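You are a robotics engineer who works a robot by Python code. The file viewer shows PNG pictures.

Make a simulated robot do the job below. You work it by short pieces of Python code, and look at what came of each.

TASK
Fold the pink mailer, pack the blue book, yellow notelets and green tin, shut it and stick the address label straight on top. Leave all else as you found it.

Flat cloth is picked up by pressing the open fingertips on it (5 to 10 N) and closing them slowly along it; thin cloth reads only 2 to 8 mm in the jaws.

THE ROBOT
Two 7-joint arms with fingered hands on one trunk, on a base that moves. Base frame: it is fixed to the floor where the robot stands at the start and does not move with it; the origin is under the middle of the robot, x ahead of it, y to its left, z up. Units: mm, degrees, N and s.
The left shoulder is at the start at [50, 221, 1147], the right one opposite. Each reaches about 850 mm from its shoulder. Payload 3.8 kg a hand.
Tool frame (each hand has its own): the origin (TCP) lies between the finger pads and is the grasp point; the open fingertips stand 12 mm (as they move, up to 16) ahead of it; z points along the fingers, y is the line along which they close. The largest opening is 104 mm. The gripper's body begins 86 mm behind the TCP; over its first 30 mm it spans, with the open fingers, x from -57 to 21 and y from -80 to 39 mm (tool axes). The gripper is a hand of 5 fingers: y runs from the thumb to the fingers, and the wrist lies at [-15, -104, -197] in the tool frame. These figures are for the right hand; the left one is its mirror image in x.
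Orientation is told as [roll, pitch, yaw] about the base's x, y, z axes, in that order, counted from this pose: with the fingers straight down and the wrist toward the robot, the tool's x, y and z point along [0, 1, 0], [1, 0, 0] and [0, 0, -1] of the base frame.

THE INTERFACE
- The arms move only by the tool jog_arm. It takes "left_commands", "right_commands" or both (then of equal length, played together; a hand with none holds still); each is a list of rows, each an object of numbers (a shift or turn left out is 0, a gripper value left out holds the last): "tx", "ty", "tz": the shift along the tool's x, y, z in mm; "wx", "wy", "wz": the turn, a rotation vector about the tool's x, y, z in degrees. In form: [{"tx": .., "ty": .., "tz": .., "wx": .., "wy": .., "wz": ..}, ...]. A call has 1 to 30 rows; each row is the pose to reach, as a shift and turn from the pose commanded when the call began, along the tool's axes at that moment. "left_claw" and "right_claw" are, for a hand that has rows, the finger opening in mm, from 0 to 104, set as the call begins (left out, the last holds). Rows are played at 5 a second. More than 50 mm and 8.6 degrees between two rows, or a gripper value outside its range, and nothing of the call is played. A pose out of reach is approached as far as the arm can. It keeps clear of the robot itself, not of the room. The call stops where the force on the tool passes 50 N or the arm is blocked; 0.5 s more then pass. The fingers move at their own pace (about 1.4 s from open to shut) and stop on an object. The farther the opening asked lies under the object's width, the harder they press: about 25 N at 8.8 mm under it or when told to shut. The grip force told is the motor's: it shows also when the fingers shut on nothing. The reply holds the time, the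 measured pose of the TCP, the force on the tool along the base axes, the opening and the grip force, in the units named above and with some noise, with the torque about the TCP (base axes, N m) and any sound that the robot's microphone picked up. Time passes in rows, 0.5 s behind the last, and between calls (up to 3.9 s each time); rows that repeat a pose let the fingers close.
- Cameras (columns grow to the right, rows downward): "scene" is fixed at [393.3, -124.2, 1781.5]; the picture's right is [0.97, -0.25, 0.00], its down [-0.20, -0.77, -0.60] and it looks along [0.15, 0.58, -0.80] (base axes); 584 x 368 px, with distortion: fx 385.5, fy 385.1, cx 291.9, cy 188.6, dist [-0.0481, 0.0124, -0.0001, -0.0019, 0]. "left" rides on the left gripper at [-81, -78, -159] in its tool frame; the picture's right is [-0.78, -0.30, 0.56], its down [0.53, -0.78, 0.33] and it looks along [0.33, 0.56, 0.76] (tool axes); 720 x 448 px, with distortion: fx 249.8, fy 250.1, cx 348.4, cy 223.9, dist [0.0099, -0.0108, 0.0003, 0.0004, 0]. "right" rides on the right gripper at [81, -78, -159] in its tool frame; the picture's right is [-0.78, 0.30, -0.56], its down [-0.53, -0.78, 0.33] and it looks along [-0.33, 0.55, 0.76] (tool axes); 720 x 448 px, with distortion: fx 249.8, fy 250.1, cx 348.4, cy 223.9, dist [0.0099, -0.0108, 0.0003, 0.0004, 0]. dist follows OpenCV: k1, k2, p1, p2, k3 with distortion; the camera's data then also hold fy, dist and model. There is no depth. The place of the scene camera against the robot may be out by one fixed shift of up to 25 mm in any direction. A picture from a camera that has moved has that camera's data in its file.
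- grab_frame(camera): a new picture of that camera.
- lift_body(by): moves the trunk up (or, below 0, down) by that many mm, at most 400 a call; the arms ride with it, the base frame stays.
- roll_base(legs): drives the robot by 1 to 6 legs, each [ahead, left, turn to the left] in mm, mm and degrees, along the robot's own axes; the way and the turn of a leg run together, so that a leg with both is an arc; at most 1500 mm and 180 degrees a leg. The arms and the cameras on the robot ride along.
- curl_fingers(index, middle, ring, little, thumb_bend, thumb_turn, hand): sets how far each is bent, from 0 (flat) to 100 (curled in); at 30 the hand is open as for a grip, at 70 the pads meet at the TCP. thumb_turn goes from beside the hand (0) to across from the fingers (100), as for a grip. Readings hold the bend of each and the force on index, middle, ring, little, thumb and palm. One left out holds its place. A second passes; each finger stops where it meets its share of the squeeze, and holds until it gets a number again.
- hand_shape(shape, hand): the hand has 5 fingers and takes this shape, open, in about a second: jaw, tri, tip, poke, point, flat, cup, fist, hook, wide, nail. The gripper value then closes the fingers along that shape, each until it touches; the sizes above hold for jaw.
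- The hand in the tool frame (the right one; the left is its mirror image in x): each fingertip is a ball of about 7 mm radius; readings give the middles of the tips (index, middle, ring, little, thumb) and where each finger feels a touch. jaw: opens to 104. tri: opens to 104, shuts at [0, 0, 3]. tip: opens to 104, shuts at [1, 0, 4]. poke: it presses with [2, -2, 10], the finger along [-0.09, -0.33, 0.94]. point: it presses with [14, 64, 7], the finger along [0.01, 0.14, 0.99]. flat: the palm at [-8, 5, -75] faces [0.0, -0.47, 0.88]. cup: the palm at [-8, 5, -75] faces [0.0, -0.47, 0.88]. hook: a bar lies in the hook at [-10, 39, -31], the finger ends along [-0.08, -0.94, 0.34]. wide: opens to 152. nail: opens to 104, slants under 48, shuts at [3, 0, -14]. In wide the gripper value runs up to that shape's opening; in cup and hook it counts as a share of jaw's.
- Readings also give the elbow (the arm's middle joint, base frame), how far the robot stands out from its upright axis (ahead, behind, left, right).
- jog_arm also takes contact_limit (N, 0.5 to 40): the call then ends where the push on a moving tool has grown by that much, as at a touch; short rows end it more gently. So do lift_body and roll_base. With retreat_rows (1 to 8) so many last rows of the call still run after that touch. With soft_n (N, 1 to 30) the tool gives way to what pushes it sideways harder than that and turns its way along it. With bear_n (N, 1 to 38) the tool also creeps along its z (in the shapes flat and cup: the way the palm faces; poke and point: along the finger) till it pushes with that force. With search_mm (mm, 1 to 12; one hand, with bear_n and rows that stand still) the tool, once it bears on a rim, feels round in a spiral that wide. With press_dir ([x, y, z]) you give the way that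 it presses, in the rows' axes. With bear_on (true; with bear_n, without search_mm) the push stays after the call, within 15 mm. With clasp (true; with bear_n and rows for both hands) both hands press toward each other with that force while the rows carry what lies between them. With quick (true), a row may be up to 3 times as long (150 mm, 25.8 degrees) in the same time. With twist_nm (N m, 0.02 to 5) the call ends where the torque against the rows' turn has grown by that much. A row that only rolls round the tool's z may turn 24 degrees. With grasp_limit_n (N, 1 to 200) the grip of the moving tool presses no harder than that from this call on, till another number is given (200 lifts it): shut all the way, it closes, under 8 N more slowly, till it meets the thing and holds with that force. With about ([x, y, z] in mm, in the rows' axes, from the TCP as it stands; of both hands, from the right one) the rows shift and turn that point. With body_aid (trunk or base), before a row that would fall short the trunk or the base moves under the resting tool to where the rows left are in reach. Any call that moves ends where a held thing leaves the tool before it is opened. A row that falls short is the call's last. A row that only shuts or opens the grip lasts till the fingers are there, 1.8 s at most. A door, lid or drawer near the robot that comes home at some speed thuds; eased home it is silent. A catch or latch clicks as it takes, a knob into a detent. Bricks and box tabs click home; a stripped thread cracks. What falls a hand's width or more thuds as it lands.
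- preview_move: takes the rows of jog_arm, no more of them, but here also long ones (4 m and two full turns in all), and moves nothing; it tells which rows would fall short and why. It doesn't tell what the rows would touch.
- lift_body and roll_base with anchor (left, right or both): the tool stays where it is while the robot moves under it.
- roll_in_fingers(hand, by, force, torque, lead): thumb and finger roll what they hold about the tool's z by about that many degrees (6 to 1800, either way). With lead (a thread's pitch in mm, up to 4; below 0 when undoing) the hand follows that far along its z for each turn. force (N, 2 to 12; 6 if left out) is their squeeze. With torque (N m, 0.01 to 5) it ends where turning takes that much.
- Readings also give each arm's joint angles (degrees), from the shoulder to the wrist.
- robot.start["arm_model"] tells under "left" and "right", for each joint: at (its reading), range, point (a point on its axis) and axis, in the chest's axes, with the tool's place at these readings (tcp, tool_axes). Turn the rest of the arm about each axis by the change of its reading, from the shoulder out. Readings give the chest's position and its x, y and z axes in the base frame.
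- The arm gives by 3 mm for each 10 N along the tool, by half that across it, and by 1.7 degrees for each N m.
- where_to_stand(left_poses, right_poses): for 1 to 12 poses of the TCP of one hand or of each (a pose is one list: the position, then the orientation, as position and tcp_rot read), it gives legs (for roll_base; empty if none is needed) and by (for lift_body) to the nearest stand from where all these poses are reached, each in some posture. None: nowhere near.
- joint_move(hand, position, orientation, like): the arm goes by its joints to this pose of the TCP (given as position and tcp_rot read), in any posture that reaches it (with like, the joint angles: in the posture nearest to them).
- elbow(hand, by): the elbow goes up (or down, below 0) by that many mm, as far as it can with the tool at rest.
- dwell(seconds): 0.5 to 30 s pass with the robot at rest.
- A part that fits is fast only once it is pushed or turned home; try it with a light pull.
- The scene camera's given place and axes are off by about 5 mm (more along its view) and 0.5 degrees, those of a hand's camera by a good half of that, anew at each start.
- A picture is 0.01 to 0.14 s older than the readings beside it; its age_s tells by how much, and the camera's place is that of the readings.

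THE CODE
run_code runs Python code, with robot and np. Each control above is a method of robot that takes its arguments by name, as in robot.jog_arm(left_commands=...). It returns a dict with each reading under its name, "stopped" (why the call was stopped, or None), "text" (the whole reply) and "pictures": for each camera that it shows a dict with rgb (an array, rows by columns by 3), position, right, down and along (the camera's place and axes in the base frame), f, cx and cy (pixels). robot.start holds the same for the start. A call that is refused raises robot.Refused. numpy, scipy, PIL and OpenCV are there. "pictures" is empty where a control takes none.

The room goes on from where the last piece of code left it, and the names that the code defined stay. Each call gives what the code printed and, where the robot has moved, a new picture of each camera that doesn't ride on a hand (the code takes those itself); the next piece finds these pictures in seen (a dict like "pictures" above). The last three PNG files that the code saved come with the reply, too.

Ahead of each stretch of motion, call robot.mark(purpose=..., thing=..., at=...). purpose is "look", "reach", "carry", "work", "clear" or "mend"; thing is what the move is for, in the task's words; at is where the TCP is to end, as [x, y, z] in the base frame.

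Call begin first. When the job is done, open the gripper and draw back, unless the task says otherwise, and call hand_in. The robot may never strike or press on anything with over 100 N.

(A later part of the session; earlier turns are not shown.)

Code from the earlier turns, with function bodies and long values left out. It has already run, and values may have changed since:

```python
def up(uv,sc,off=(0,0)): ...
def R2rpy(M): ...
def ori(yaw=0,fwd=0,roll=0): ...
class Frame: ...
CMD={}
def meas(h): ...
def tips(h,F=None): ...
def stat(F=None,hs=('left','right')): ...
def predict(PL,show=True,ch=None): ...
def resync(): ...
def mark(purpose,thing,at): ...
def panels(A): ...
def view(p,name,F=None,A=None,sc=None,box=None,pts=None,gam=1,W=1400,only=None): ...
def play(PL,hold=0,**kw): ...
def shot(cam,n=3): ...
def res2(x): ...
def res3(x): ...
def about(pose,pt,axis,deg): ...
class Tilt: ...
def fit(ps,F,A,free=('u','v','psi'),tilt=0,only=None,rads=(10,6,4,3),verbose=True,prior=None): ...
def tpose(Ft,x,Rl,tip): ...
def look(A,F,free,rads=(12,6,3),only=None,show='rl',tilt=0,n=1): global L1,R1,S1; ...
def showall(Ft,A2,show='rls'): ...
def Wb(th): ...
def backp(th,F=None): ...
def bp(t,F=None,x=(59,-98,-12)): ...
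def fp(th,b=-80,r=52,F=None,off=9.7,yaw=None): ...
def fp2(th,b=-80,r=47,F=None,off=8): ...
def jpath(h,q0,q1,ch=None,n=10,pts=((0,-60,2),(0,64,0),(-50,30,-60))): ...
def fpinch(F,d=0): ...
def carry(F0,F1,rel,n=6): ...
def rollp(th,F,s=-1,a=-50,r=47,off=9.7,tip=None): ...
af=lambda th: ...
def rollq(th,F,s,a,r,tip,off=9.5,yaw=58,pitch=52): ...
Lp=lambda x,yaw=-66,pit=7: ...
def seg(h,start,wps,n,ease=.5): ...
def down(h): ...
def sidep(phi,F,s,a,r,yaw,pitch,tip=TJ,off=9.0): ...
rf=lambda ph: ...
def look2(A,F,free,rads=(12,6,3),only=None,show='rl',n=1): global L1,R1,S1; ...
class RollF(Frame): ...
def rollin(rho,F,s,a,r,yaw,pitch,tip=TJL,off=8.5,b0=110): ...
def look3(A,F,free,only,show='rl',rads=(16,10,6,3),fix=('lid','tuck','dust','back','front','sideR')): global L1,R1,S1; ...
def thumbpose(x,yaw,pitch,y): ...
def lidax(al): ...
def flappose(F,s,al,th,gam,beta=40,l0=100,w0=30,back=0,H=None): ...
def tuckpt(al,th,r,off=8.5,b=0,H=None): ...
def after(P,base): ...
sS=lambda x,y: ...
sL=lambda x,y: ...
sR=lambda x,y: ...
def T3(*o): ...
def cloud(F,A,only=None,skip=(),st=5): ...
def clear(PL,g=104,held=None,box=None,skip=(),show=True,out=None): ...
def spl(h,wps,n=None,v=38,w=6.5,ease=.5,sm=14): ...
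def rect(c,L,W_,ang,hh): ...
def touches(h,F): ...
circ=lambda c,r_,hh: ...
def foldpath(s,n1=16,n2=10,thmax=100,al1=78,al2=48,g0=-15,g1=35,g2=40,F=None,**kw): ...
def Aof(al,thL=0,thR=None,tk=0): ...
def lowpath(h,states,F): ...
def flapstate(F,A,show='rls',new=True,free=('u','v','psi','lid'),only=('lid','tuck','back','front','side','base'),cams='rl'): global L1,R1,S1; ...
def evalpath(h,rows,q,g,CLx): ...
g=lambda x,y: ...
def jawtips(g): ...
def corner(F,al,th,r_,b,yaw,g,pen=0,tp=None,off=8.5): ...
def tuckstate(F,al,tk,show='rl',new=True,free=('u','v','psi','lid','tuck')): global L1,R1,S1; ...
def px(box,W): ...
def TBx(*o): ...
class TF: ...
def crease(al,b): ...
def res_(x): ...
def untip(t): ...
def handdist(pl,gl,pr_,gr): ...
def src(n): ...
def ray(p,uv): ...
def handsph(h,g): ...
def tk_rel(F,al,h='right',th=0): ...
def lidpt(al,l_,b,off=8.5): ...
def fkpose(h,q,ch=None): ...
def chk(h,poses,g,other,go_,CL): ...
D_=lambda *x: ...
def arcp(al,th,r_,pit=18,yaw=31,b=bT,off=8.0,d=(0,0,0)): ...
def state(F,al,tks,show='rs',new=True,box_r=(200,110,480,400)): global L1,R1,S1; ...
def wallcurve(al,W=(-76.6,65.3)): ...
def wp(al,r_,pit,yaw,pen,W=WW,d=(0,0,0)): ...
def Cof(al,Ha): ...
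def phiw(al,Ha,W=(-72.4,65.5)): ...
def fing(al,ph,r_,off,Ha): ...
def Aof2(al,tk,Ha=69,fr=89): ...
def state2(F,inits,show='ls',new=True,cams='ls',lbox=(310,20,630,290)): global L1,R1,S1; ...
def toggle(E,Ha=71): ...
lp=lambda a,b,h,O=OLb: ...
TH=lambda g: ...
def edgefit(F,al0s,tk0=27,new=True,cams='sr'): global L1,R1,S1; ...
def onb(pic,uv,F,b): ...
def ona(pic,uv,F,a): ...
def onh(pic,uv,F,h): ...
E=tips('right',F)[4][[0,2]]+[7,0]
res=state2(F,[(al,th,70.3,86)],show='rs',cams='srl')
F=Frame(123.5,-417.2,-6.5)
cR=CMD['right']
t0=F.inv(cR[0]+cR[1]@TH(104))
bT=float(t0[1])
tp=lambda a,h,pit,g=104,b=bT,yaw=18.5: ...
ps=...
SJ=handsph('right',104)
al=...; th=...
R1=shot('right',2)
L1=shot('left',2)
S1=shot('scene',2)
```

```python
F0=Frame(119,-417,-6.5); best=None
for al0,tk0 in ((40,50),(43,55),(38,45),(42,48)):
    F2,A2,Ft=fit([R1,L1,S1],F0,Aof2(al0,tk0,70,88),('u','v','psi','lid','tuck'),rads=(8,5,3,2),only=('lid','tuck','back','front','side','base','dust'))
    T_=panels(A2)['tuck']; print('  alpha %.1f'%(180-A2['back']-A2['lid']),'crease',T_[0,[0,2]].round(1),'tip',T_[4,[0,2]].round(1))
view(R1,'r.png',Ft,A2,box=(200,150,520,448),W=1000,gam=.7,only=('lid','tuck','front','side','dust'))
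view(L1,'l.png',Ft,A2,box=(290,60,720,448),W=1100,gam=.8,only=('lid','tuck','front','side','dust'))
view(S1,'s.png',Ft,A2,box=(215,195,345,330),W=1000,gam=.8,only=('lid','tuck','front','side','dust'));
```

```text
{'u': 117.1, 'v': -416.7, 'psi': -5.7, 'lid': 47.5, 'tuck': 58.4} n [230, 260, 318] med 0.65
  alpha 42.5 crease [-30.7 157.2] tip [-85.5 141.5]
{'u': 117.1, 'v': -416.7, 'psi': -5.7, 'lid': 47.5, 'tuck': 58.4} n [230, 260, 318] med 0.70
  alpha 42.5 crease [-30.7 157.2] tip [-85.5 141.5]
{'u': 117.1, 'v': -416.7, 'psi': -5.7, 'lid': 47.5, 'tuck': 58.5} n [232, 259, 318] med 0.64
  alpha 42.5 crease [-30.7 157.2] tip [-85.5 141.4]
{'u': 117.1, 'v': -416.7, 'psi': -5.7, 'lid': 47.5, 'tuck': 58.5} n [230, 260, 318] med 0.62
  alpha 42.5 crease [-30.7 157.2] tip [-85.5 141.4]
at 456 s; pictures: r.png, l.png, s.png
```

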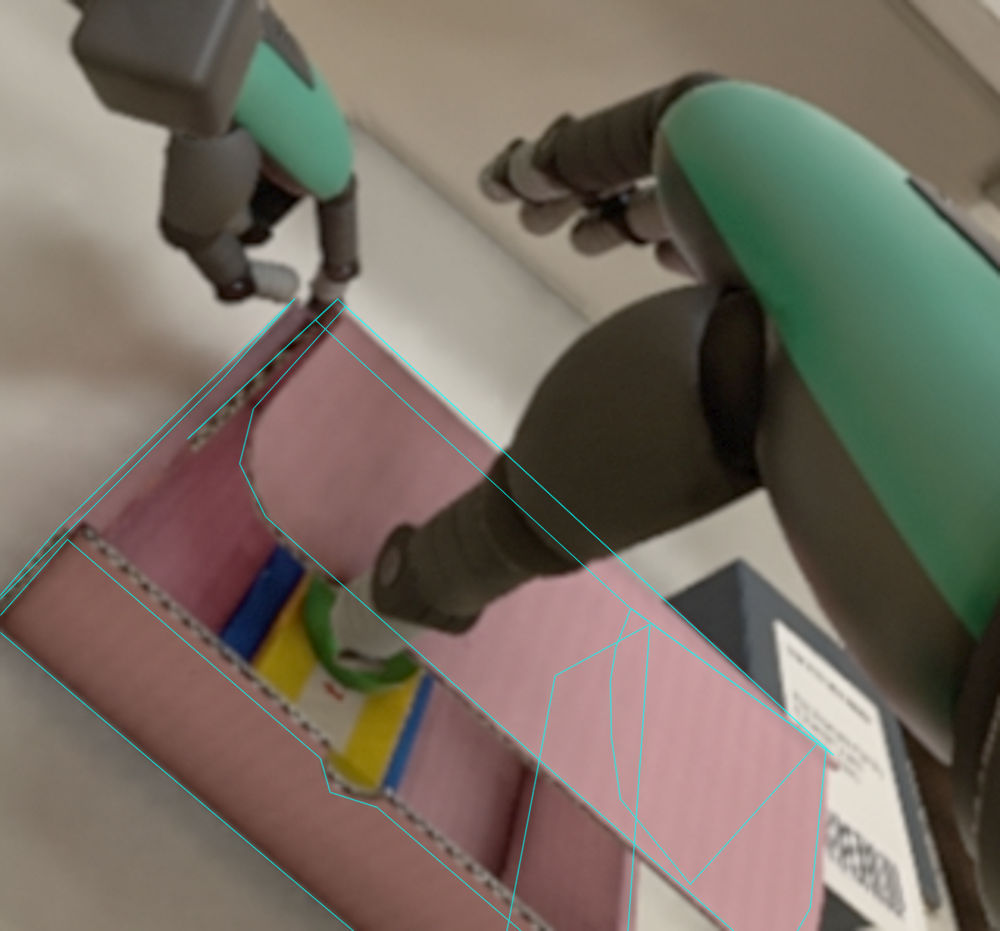

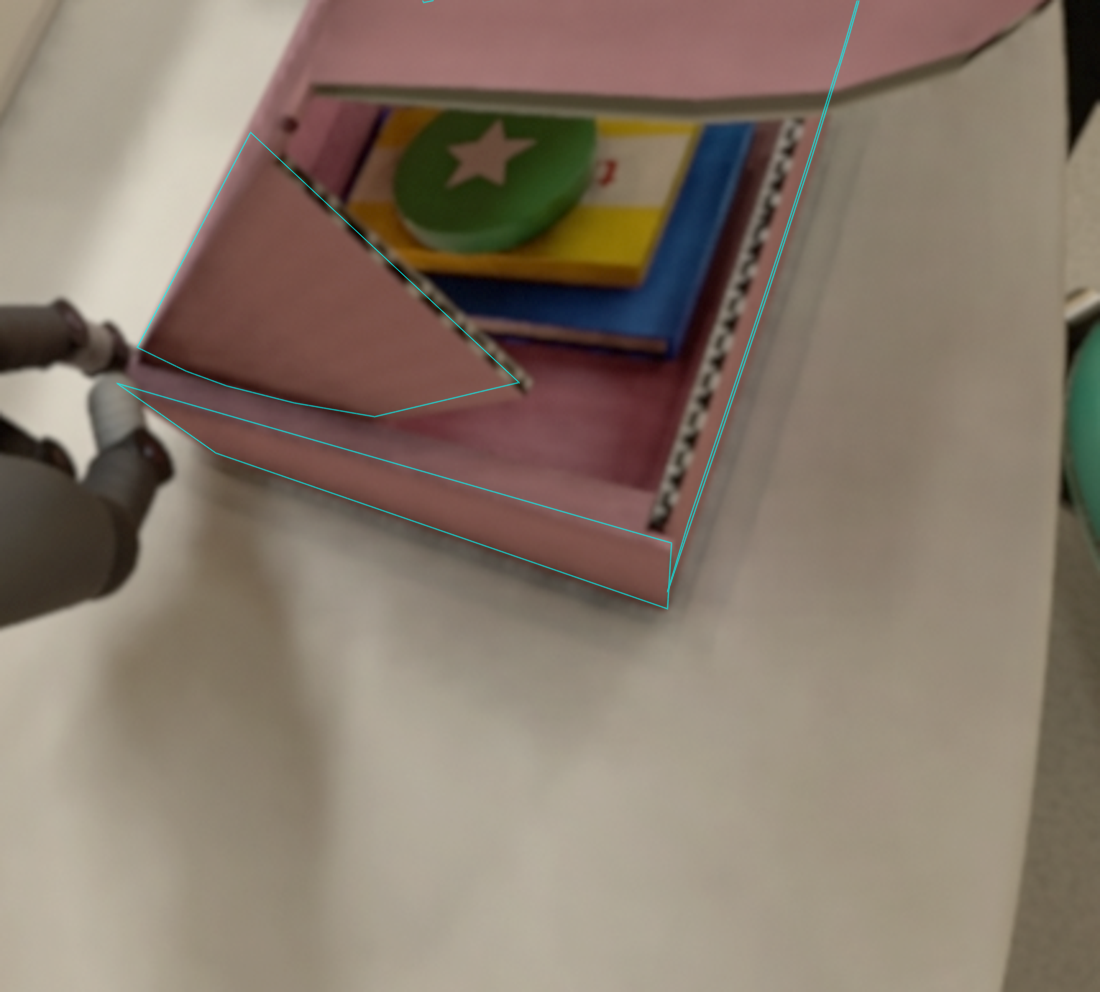

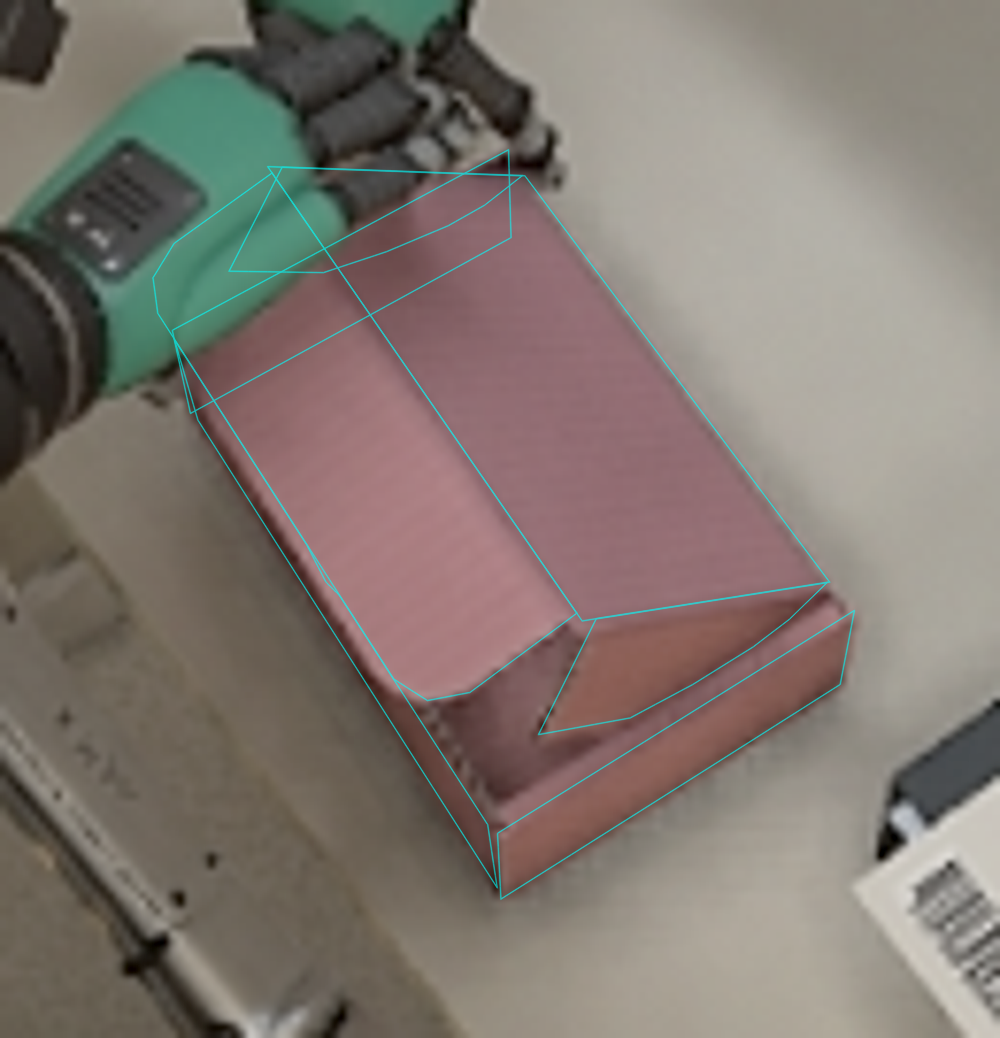

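```python
F=Frame(117.5,-416.7,-5.7); resync(); bT=46
def thp(al,th,r_,pit,da=0,off=8.5,dh=0):
    x=fing(al,th-al,r_,off,69.5); x[1]=bT; return F.pose(x+[da,0,dh],ori(18,pit),TH(104))
W_=[(42,57,52,21,0,15),(42,57,49,17,0,9.5),(39,59,48.6,15.5,0,8),(36.5,65,47.8,15,0.3,7.5),(34.8,73,46.9,15.5,1,7),(33.6,82,45.9,16.5,2.5,7),(32.5,91,45,18,5,7),(31,99,44.2,19.5,8,7),(29.5,105,43.6,21,10,7)]
ps=[thp(al,th,r_,pit,da,off) for al,th,r_,pit,da,off in W_]
print([F.inv(p[0]+p[1]@TH(104))[[0,2]].round().tolist() for p in ps])
out=predict({'right':ps}); print([int(q[5]) for q in out['right'][0]],[handdist(meas('left'),'pt',p_,104) for p_ in ps]); ok=True
for w_,p_ in zip(W_,ps):
    p0=thp(*w_[:4]); X=p0[0]+SJ[:,:3]@p0[1].T; c=cloud(F,Aof2(w_[0],w_[1],69.5,89),only=('lid','tuck','front','side')); d,k=c[0].query(X); d=d-SJ[:,3]-1.5; d[18]=99; j=d.argmin(); print(w_[:2],j,c[1][k[j]],round(d[j])); ok&=d[j]>1
print(ok)
```

```text
[[-86.0, 157.0], [-82.0, 153.0], [-85.0, 142.0], [-86.0, 130.0], [-83.0, 119.0], [-77.0, 111.0], [-70.0, 104.0], [-63.0, 97.0], [-57.0, 92.0]]
pred right 9 rows; err 0.0 q [ 50  12 -60 103 -10 -89  64] elb [ -83. -715.  161.] elb v -715.0 -690.0 wr v max -397.0 wr [ -42. -404.  262.]
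[-99, -99, -99, -98, -96, -94, -92, -90, -88] [np.float64(50.0), np.float64(41.0), np.float64(36.0), np.float64(34.0), np.float64(33.0), np.float64(28.0), np.float64(24.0), np.float64(21.0), np.float64(20.0)]
(42, 57) 19 tuck 21
(42, 57) 19 tuck 21
(39, 59) 19 tuck 21
(36.5, 65) 19 tuck 20
(34.8, 73) 19 tuck 19
(33.6, 82) 19 tuck 17
(32.5, 91) 19 tuck 14
(31, 99) 19 tuck 12
(29.5, 105) 19 tuck 10
True
at 456 s; pictures: none, as the robot has not moved
```

```python
bT=40
def thp(al,th,r_,pit,da=0,off=8.5,dh=0,g=104):
    x=fing(al,th-al,r_,off,69.5); x[1]=bT; return F.pose(x+[da,0,dh],ori(14,pit),TH(g))
ps=[thp(al,th,r_,pit,da,off) for al,th,r_,pit,da,off in W_]
out=predict({'right':ps}); print([int(q[5]) for q in out['right'][0]],[handdist(meas('left'),'pt',p_,104) for p_ in ps+[thp(21,100,42.5,24,8)]])
mark('work','tuck flap of the pink mailer',ps[-1][0])
r=play({'right':ps})
R1=shot('right',2); L1=shot('left',2); S1=shot('scene',2)
F0=Frame(123,-417,-5.5)
for al0,tk0 in ((27,98),(32,104),(30,102)):
    F2,A2,Ft=fit([R1,L1,S1],F0,Aof2(al0,tk0,69.5,89.5),('u','v','psi','lid','tuck'),rads=(8,5,3,2),only=('lid','tuck','back','front','side','base','dust'))
    T_=panels(A2)['tuck']; print('  alpha %.1f'%(180-A2['back']-A2['lid']),'crease',T_[0,[0,2]].round(1),'tip',T_[4,[0,2]].round(1))
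stat(F2); touches('right',F2); touches('left',F2)
view(R1,'r.png',Ft,A2,box=(200,150,520,448),W=1000,gam=.7,only=('lid','tuck','front','side'))
view(L1,'l.png',Ft,A2,box=(290,60,720,448),W=1100,gam=.8,only=('lid','tuck','front','side','dust'))
view(S1,'s.png',Ft,A2,box=(215,195,345,330),W=1000,gam=.8,only=('lid','tuck','front','side','dust'));
```

```text
pred right 9 rows; err 0.0 q [ 50  11 -60 103 -12 -92  66] elb [ -84. -713.  160.] elb v -713.0 -689.0 wr v max -397.0 wr [ -45. -402.  262.]
[-102, -102, -102, -101, -99, -97, -95, -93, -92] [np.float64(60.0), np.float64(53.0), np.float64(49.0), np.float64(46.0), np.float64(42.0), np.float64(38.0), np.float64(35.0), np.float64(33.0), np.float64(31.0), np.float64(34.0)]
  right off 2.9 mm 0.5 deg, force 3.4
{'u': 124.3, 'v': -417.5, 'psi': -4.6, 'lid': 58.7, 'tuck': 92.3} n [238, 219, 229] med 0.51
  alpha 30.9 crease [-47.7 135. ] tip [-74.9  84.9]
{'u': 124.3, 'v': -417.5, 'psi': -4.6, 'lid': 58.8, 'tuck': 92.3} n [233, 218, 229] med 0.52
  alpha 30.8 crease [-47.8 134.9] tip [-74.9  84.8]
{'u': 124.3, 'v': -417.5, 'psi': -4.6, 'lid': 58.6, 'tuck': 100.5} n [230, 220, 229] med 0.50
  alpha 31.0 crease [-47.5 135.3] tip [-67.4  81.9]
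t 458.2 base [64.3, -1.7, 41.4] chest [71.1, 5.4, 1152.5]
left tcp [ 36.9 147.6  53. ] rpy [ -0.  -4. -41.] F [3.2 0.6 1.1] gap 0.0 point ff [3.2, 0.0, 0.0, 0.0, 0.0, 0.1]
   idx [76.5 95.6 57. ] thumb [ 47.8 116.1  82. ] q [ 54  13 -24  64  57 -76 -48] elbT [-220. -201.  188.]
right tcp [ -9.8  53.4 112.3] rpy [  0.2 -20.5  12.8] F [-3.3 -0.7  0.5] gap 97.7 jaw ff [0.0, 0.0, 0.1, 0.0, 3.7, 0.0]
   idx [ 43.3  71.6 128.8] thumb [-65.4  39.8  90.4] q [ 50  12 -59 103 -12 -92  66] elbT [ -86. -715.  159.]
tcp [ -9.8  53.4 112.3]
[-58.8  39.5  88.9] [-1.7  5.5  3.6] 3.7
tcp [ 36.9 147.6  53. ]
[69.5 98.7 66.5] [ -2.3  -6.6 -10. ] 3.2
at 459 s; pictures: scene, r.png, l.png, s.png
```

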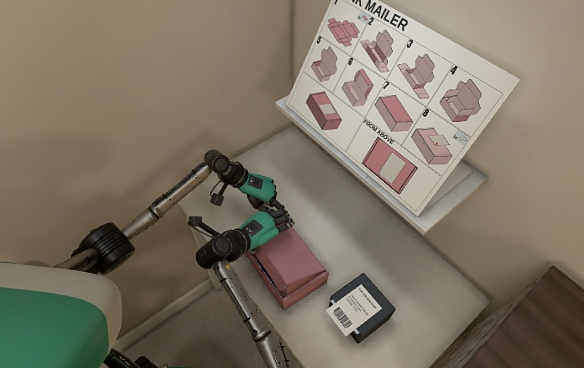

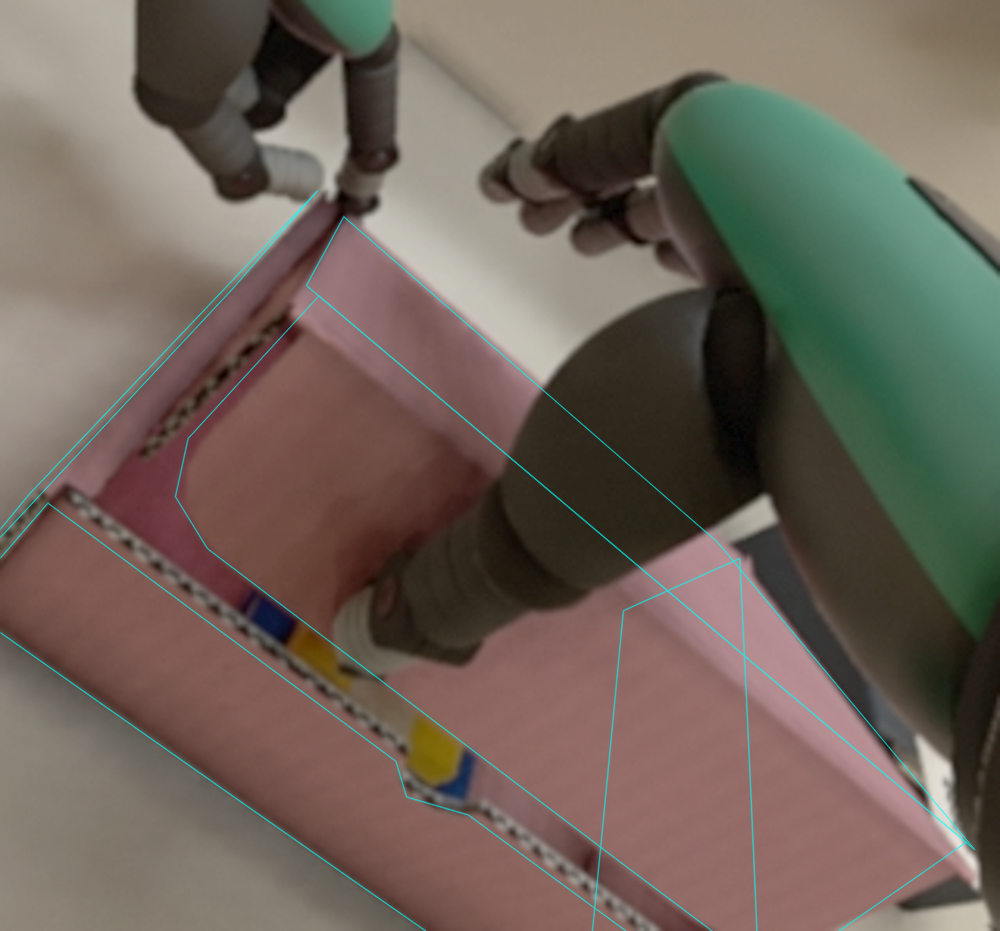

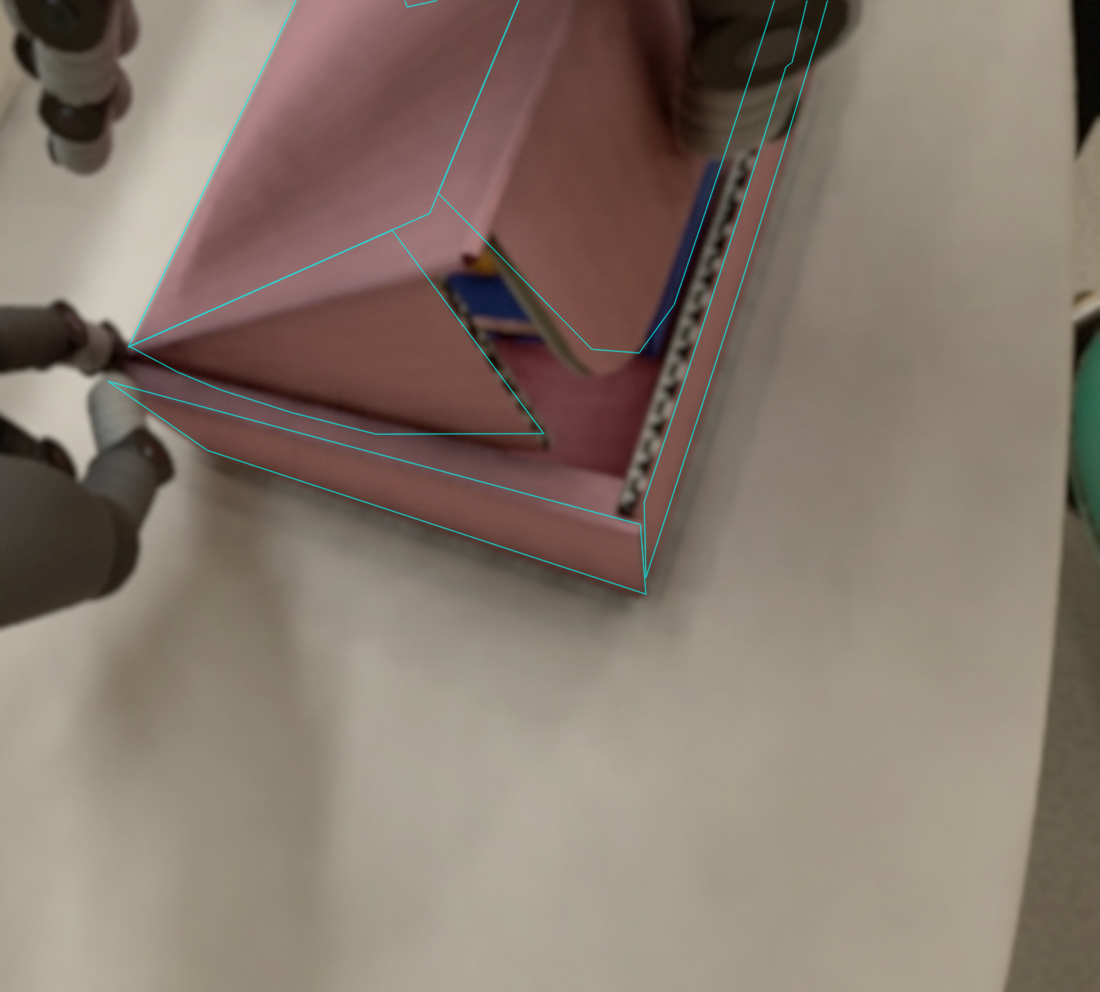

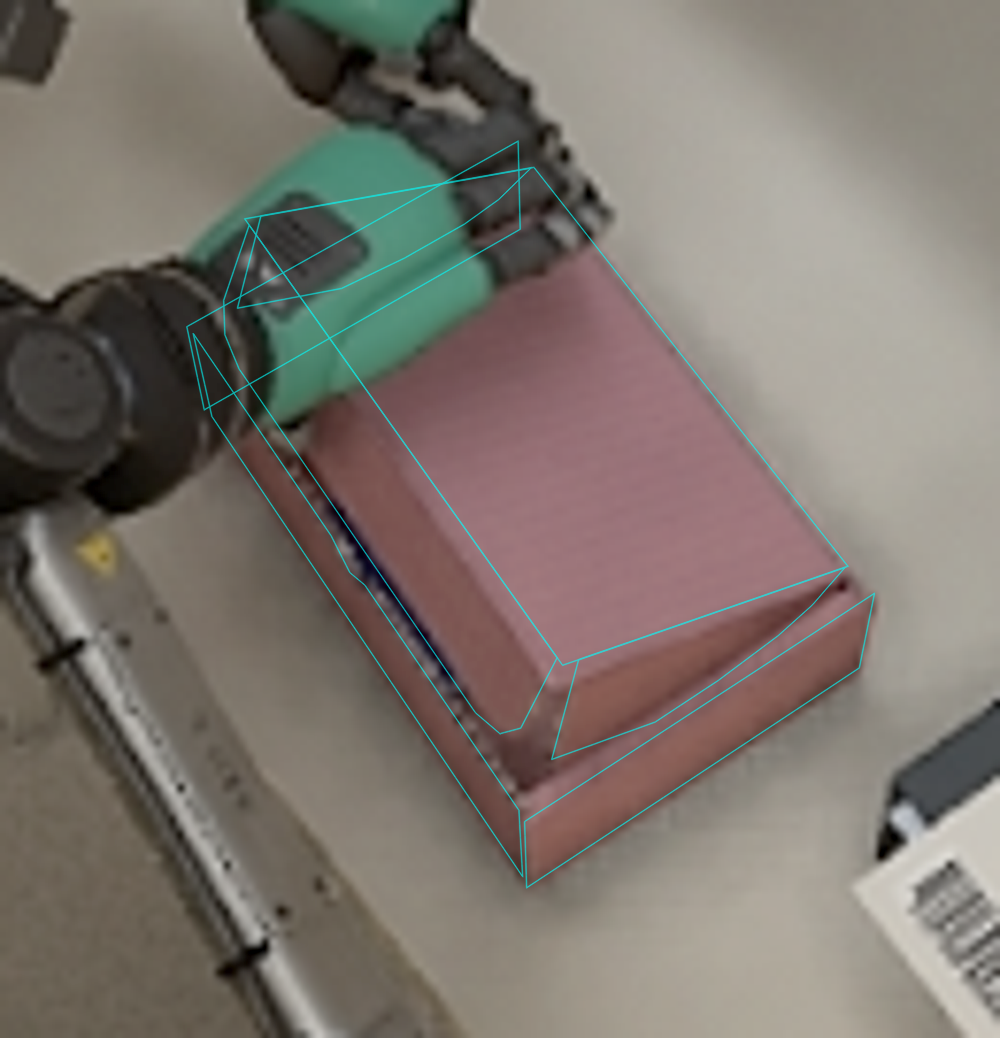

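```python
F=Frame(124.3,-417.5,-4.6); cR=CMD['right']; t0=F.inv(cR[0]+cR[1]@TH(104)); print('cmd thumb',t0.round(1),R2rpy(F.R.T@cR[1]).round(1))
tp=lambda a,b,h,pit,yaw=13:F.pose([a,b,h],ori(yaw,pit),TH(104))
b0=t0[1]
ps=[tp(t0[0]-.8,b0,t0[2]-5,21),tp(t0[0]-1.7,b0,t0[2]-10.5,21),tp(t0[0]-2.7,b0,76.8,21),tp(t0[0]-7,b0,76.2,21),tp(-82,b0,76.5,21),tp(-100,b0-6,77.5,21.5),tp(-122,b0-16,77,22)]
Fe=Frame(119,-417,-5); FM=np.array([-3,59,3.5])
def lidp(al,l_,b,off=8.5,pit=22,yaw=11):
    l,n=lidax(al); return Fe.pose(np.array([70,b,65.])+l_*l+off*n,ori(yaw,pit),FM)
ps+=[lidp(21,108,38,off=11),lidp(16,108,36),lidp(10.5,108.5,36),lidp(5.5,109,36),lidp(2,109.5,36),lidp(0,110,36)]
out=predict({'right':ps})
for p_ in ps: print(Fe.inv(p_[0]+p_[1]@TH(104)).round(),Fe.inv(p_[0]+p_[1]@FM).round(),handdist(meas('left'),'pt',p_,104))
clear({'right':ps},104,out=out);
```

```text
cmd thumb [-63.1  41.3  91.8] [ -0.  -21.   12.9]
pred right 13 rows; err 0.0 q [ 40  13 -71 111 -24 -99  76] elb [-124. -734.  126.] elb v -734.0 -714.0 wr v max -401.0 wr [-142. -413.  198.]
[-59.  41.  87.] [ 50.  64. 128.] 30.0
[-60.  41.  81.] [ 50.  64. 123.] 29.0
[-61.  41.  77.] [ 49.  64. 118.] 28.0
[-65.  41.  76.] [ 44.  64. 117.] 30.0
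[-77.  41.  76.] [ 32.  64. 118.] 38.0
[-95.  35.  78.] [ 14.  57. 120.] 54.0
[-117.   24.   77.] [ -8.  47. 120.] 64.0
[-136.   20.   71.] [-27.  38. 114.] 71.0
[-141.   18.   60.] [-31.  36. 103.] 76.0
[-145.   18.   50.] [-35.  36.  93.] 80.0
[-147.   18.   41.] [-38.  36.  84.] 85.0
[-149.   18.   34.] [-39.  36.  77.] 88.0
[-149.   18.   30.] [-40.  36.  74.] 90.0
right {'table': (33, 12, 18)} maxdq 4.0
at 459 s; pictures: none, as the robot has not moved
```

```python
mark('work','lid of the pink mailer (tuck it in)',ps[2][0])
r=play({'right':ps[:3]})
R1=shot('right',2); L1=shot('left',2); S1=shot('scene',2)
for al0,tk0 in ((20,104),(22,108)):
    F2,A2,Ft=fit([R1,L1,S1],F,Aof2(al0,tk0,69.5,90),('u','v','psi','lid','tuck'),rads=(5,4,3,2),only=('lid','tuck','back','front','side','base','dust'))
    T_=panels(A2)['tuck']; print('  alpha %.1f'%(180-A2['back']-A2['lid']),'crease',T_[0,[0,2]].round(1),'tip',T_[4,[0,2]].round(1))
stat(F2); touches('right',F2)
view(R1,'r.png',box=(200,150,520,448),W=1000,gam=.7)
view(L1,'l.png',Ft,A2,box=(330,60,640,330),W=1100,gam=.8,only=('lid','tuck','front','side','dust'));
```

```text
right off 3.2 mm 0.5 deg, force 4.1
{'u': 124.1, 'v': -417.4, 'psi': -4.0, 'lid': 71.1, 'tuck': 104.6} n [204, 202, 220] med 0.64
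  alpha 18.4 crease [-60.  108.2] tip [-63.8  51.3]
{'u': 124.1, 'v': -417.4, 'psi': -4.1, 'lid': 64.3, 'tuck': 107.9} n [236, 196, 220] med 0.66
  alpha 25.2 crease [-54.  123.1] tip [-61.3  66.6]
t 459.6 base [64.3, -1.7, 41.4] chest [71.3, 5.5, 1152.4]
left tcp [ 38.8 147.2  53.1] rpy [  0.   -4.1 -41.3] F [ 3.8  0.2 -0.2] gap 96.0 point ff [3.8, 0.1, 0.0, 0.1, 0.1, 0.0]
   idx [75.8 95.8 57.9] thumb [ 49.6 115.6  82.1] q [ 54  13 -24  64  57 -76 -47] elbT [-224. -203.  185.]
right tcp [-11.6  53.1  97.1] rpy [  0.1 -20.5  12.4] F [-3.9 -0.9  0.7] gap 94.9 jaw ff [0.1, 0.0, 0.1, 0.0, 3.5, 0.0]
   idx [ 41.6  70.9 113.6] thumb [-65.2  42.2  75.8] q [ 48  12 -60 102 -13 -91  67] elbT [ -89. -719.  154.]
tcp [-11.6  53.1  97.1]
[-57.8  42.3  74.6] [-1.5  6.3  3.7] 3.5
at 460 s; pictures: scene, r.png, l.png
```

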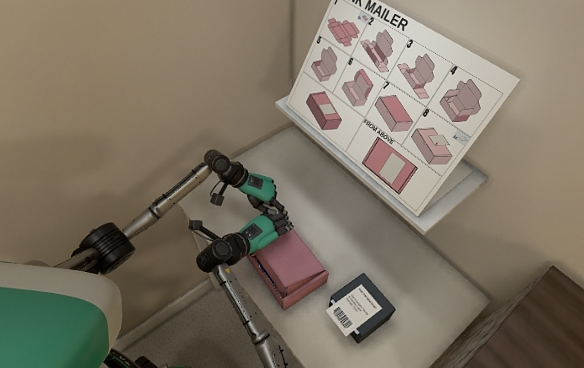

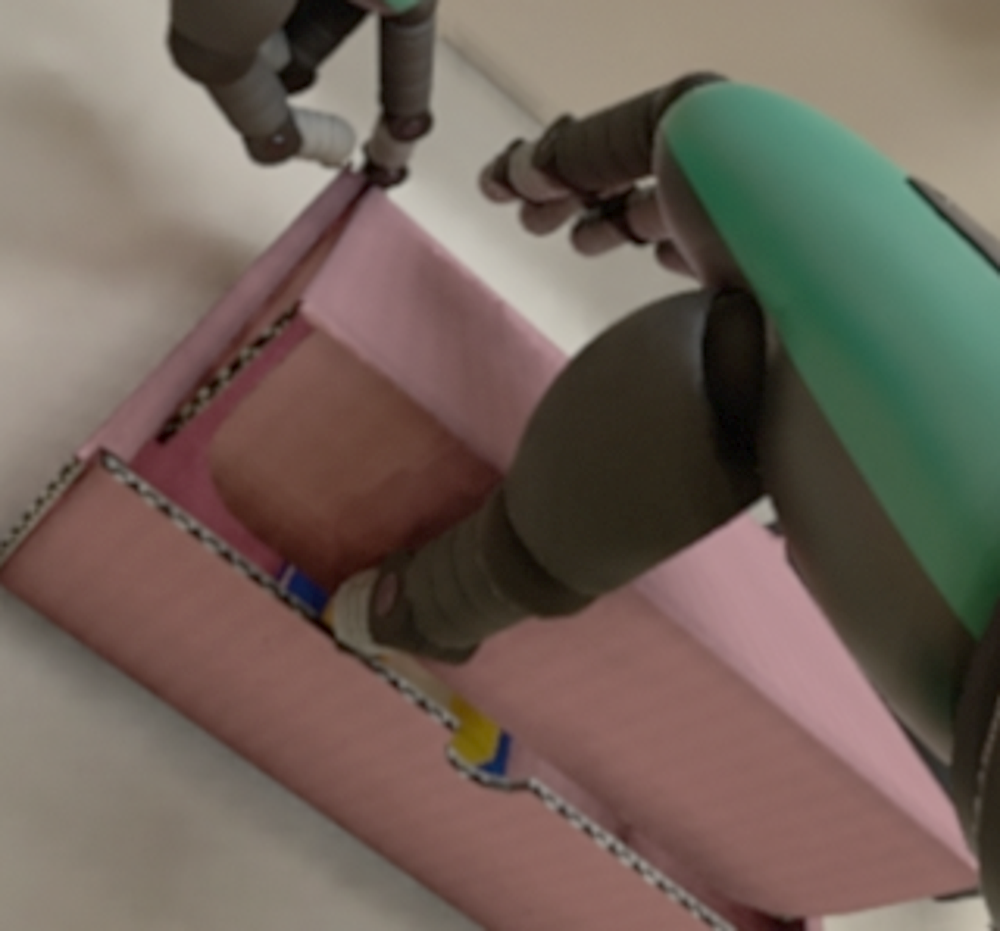

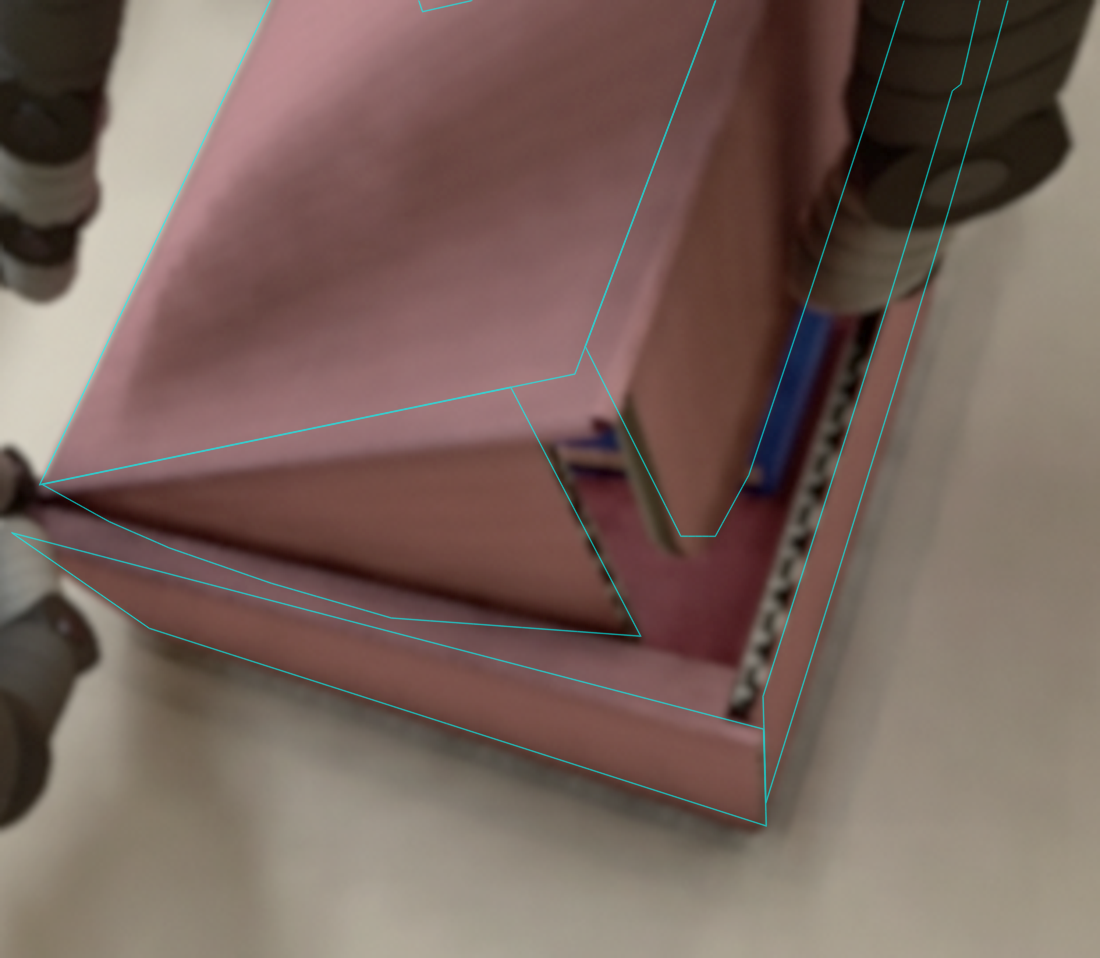

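```python
sc_=1100/310
print('crease',onb(L1,up((626,402),sc_,(330,60)),F2,94),'wall top',onb(L1,up((738,712),sc_,(330,60)),F2,106))
F3,A3,Ft=fit([R1,L1,S1],F2,Aof2(21.7,108,69.5,90),('lid','tuck'),rads=(2.5,2,2),only=('lid','tuck')); T_=panels(A3)['tuck']; print('  alpha %.1f'%(180-A3['back']-A3['lid']),'crease',T_[0,[0,2]].round(1),'tip',T_[4,[0,2]].round(1))
sc_=1000/320
for uv in ((560,770),(620,820),(270,540)): print(ona(R1,up(uv,sc_,(200,150)),F2,-60))
view(R1,'r.png',Ft,A3,box=(200,150,520,448),W=1000,gam=.7,only=('lid','tuck','front'));
```

```text
crease [-56.4  94.  113.9] wall top [-67.2 106.   55.4]
{'lid': 69.5, 'tuck': 108.8} n [27, 39, 30] med 1.00
  alpha 20.1 crease [-58.7 111.9] tip [-59.9  54.9]
(array([-60. , -23.2,  62.7]), np.float64(-1.57))
(array([-60. , -44.6,  61.2]), np.float64(-1.59))
(array([-60. ,  66. ,  65.5]), np.float64(-1.54))
at 460 s; pictures: r.png
```

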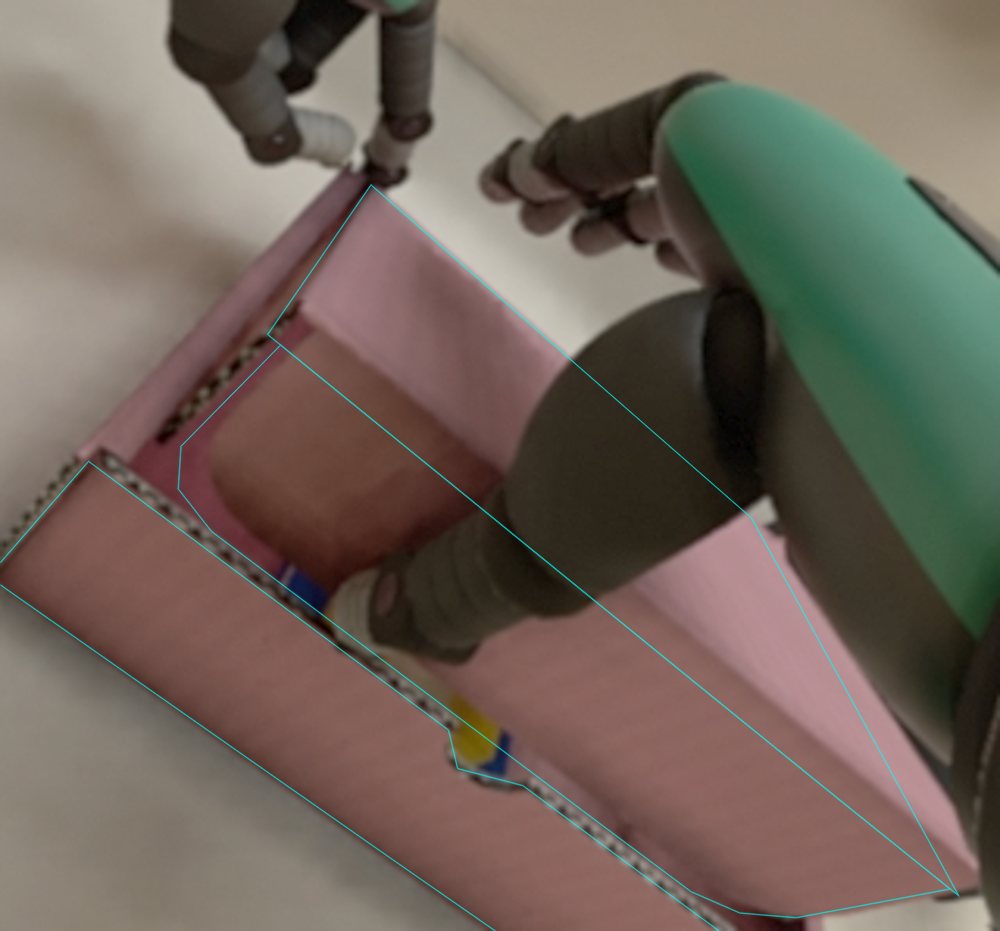

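```python
ps2=[tp(-67.5,b0,74.6,20),tp(-73,b0,74.4,20),tp(-84,b0,75,20.5),tp(-102,b0-6,77,21.5),tp(-122,b0-16,77,22)]+ps[7:]
mark('work','lid of the pink mailer (press it shut)',ps2[-1][0])
r=play({'right':ps2}); print(r.get('sound'),[l for l in r['text'].split('\n') if 'sound' in l or 'heard' in l])
R1=shot('right',2); L1=shot('left',2); S1=shot('scene',2)
F2,A2,Ft=fit([R1,L1,S1],Fe,Aof2(1.5,90,69.5,89),('u','v','psi','lid'),rads=(8,5,3,2),only=('lid','back','front','side','base'))
print('alpha',180-A2['back']-A2['lid']); stat(F2); touches('right',F2)
view(R1,'r.png',box=(200,120,560,448),W=1000,gam=.7)
view(L1,'l.png',box=(300,30,640,360),W=1100,gam=.8)
view(S1,'s.png',Ft,A2,box=(215,195,345,330),W=1000,gam=.8,only=('lid','front','side'));
```

```text
right off 3.3 mm 0.6 deg, force 3.7
None []
{'u': 119.5, 'v': -419.3, 'psi': -2.6, 'lid': 78.0} n [198, 205, 291] med 0.60
alpha 11.519982249359145
t 462.6 base [64.3, -1.7, 41.4] chest [71.3, 5.4, 1152.2]
left tcp [ 46.4 147.6  52.6] rpy [ -0.   -4.  -43.3] F [-0.8  0.2  0.5] gap 96.0 point ff [0.1, 0.0, 0.0, 0.0, 0.1, 0.0]
   idx [81.7 94.4 57.1] thumb [ 56.  115.7  81.6] q [ 54  13 -24  64  57 -76 -48] elbT [-224. -203.  185.]
right tcp [-93.   33.3  57.1] rpy [  0.4 -22.5   8.5] F [ 2.2 -0.5  3. ] gap 101.7 jaw ff [1.3, 2.1, 0.0, 0.1, 0.0, 0.1]
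   idx [-38.7  47.4  77.8] thumb [-146.4   24.9   33.5] q [ 39  14 -70 112 -25 -98  75] elbT [-124. -733.  124.]
tcp [-93.   33.3  57.1]
[-39.9  47.8  70.8] [ 0.6 -3.7  6. ] 1.3
[-33.   30.9  72. ] [-0.3 -1.   5.6] 2.1
at 463 s; pictures: scene, r.png, l.png, s.png
```

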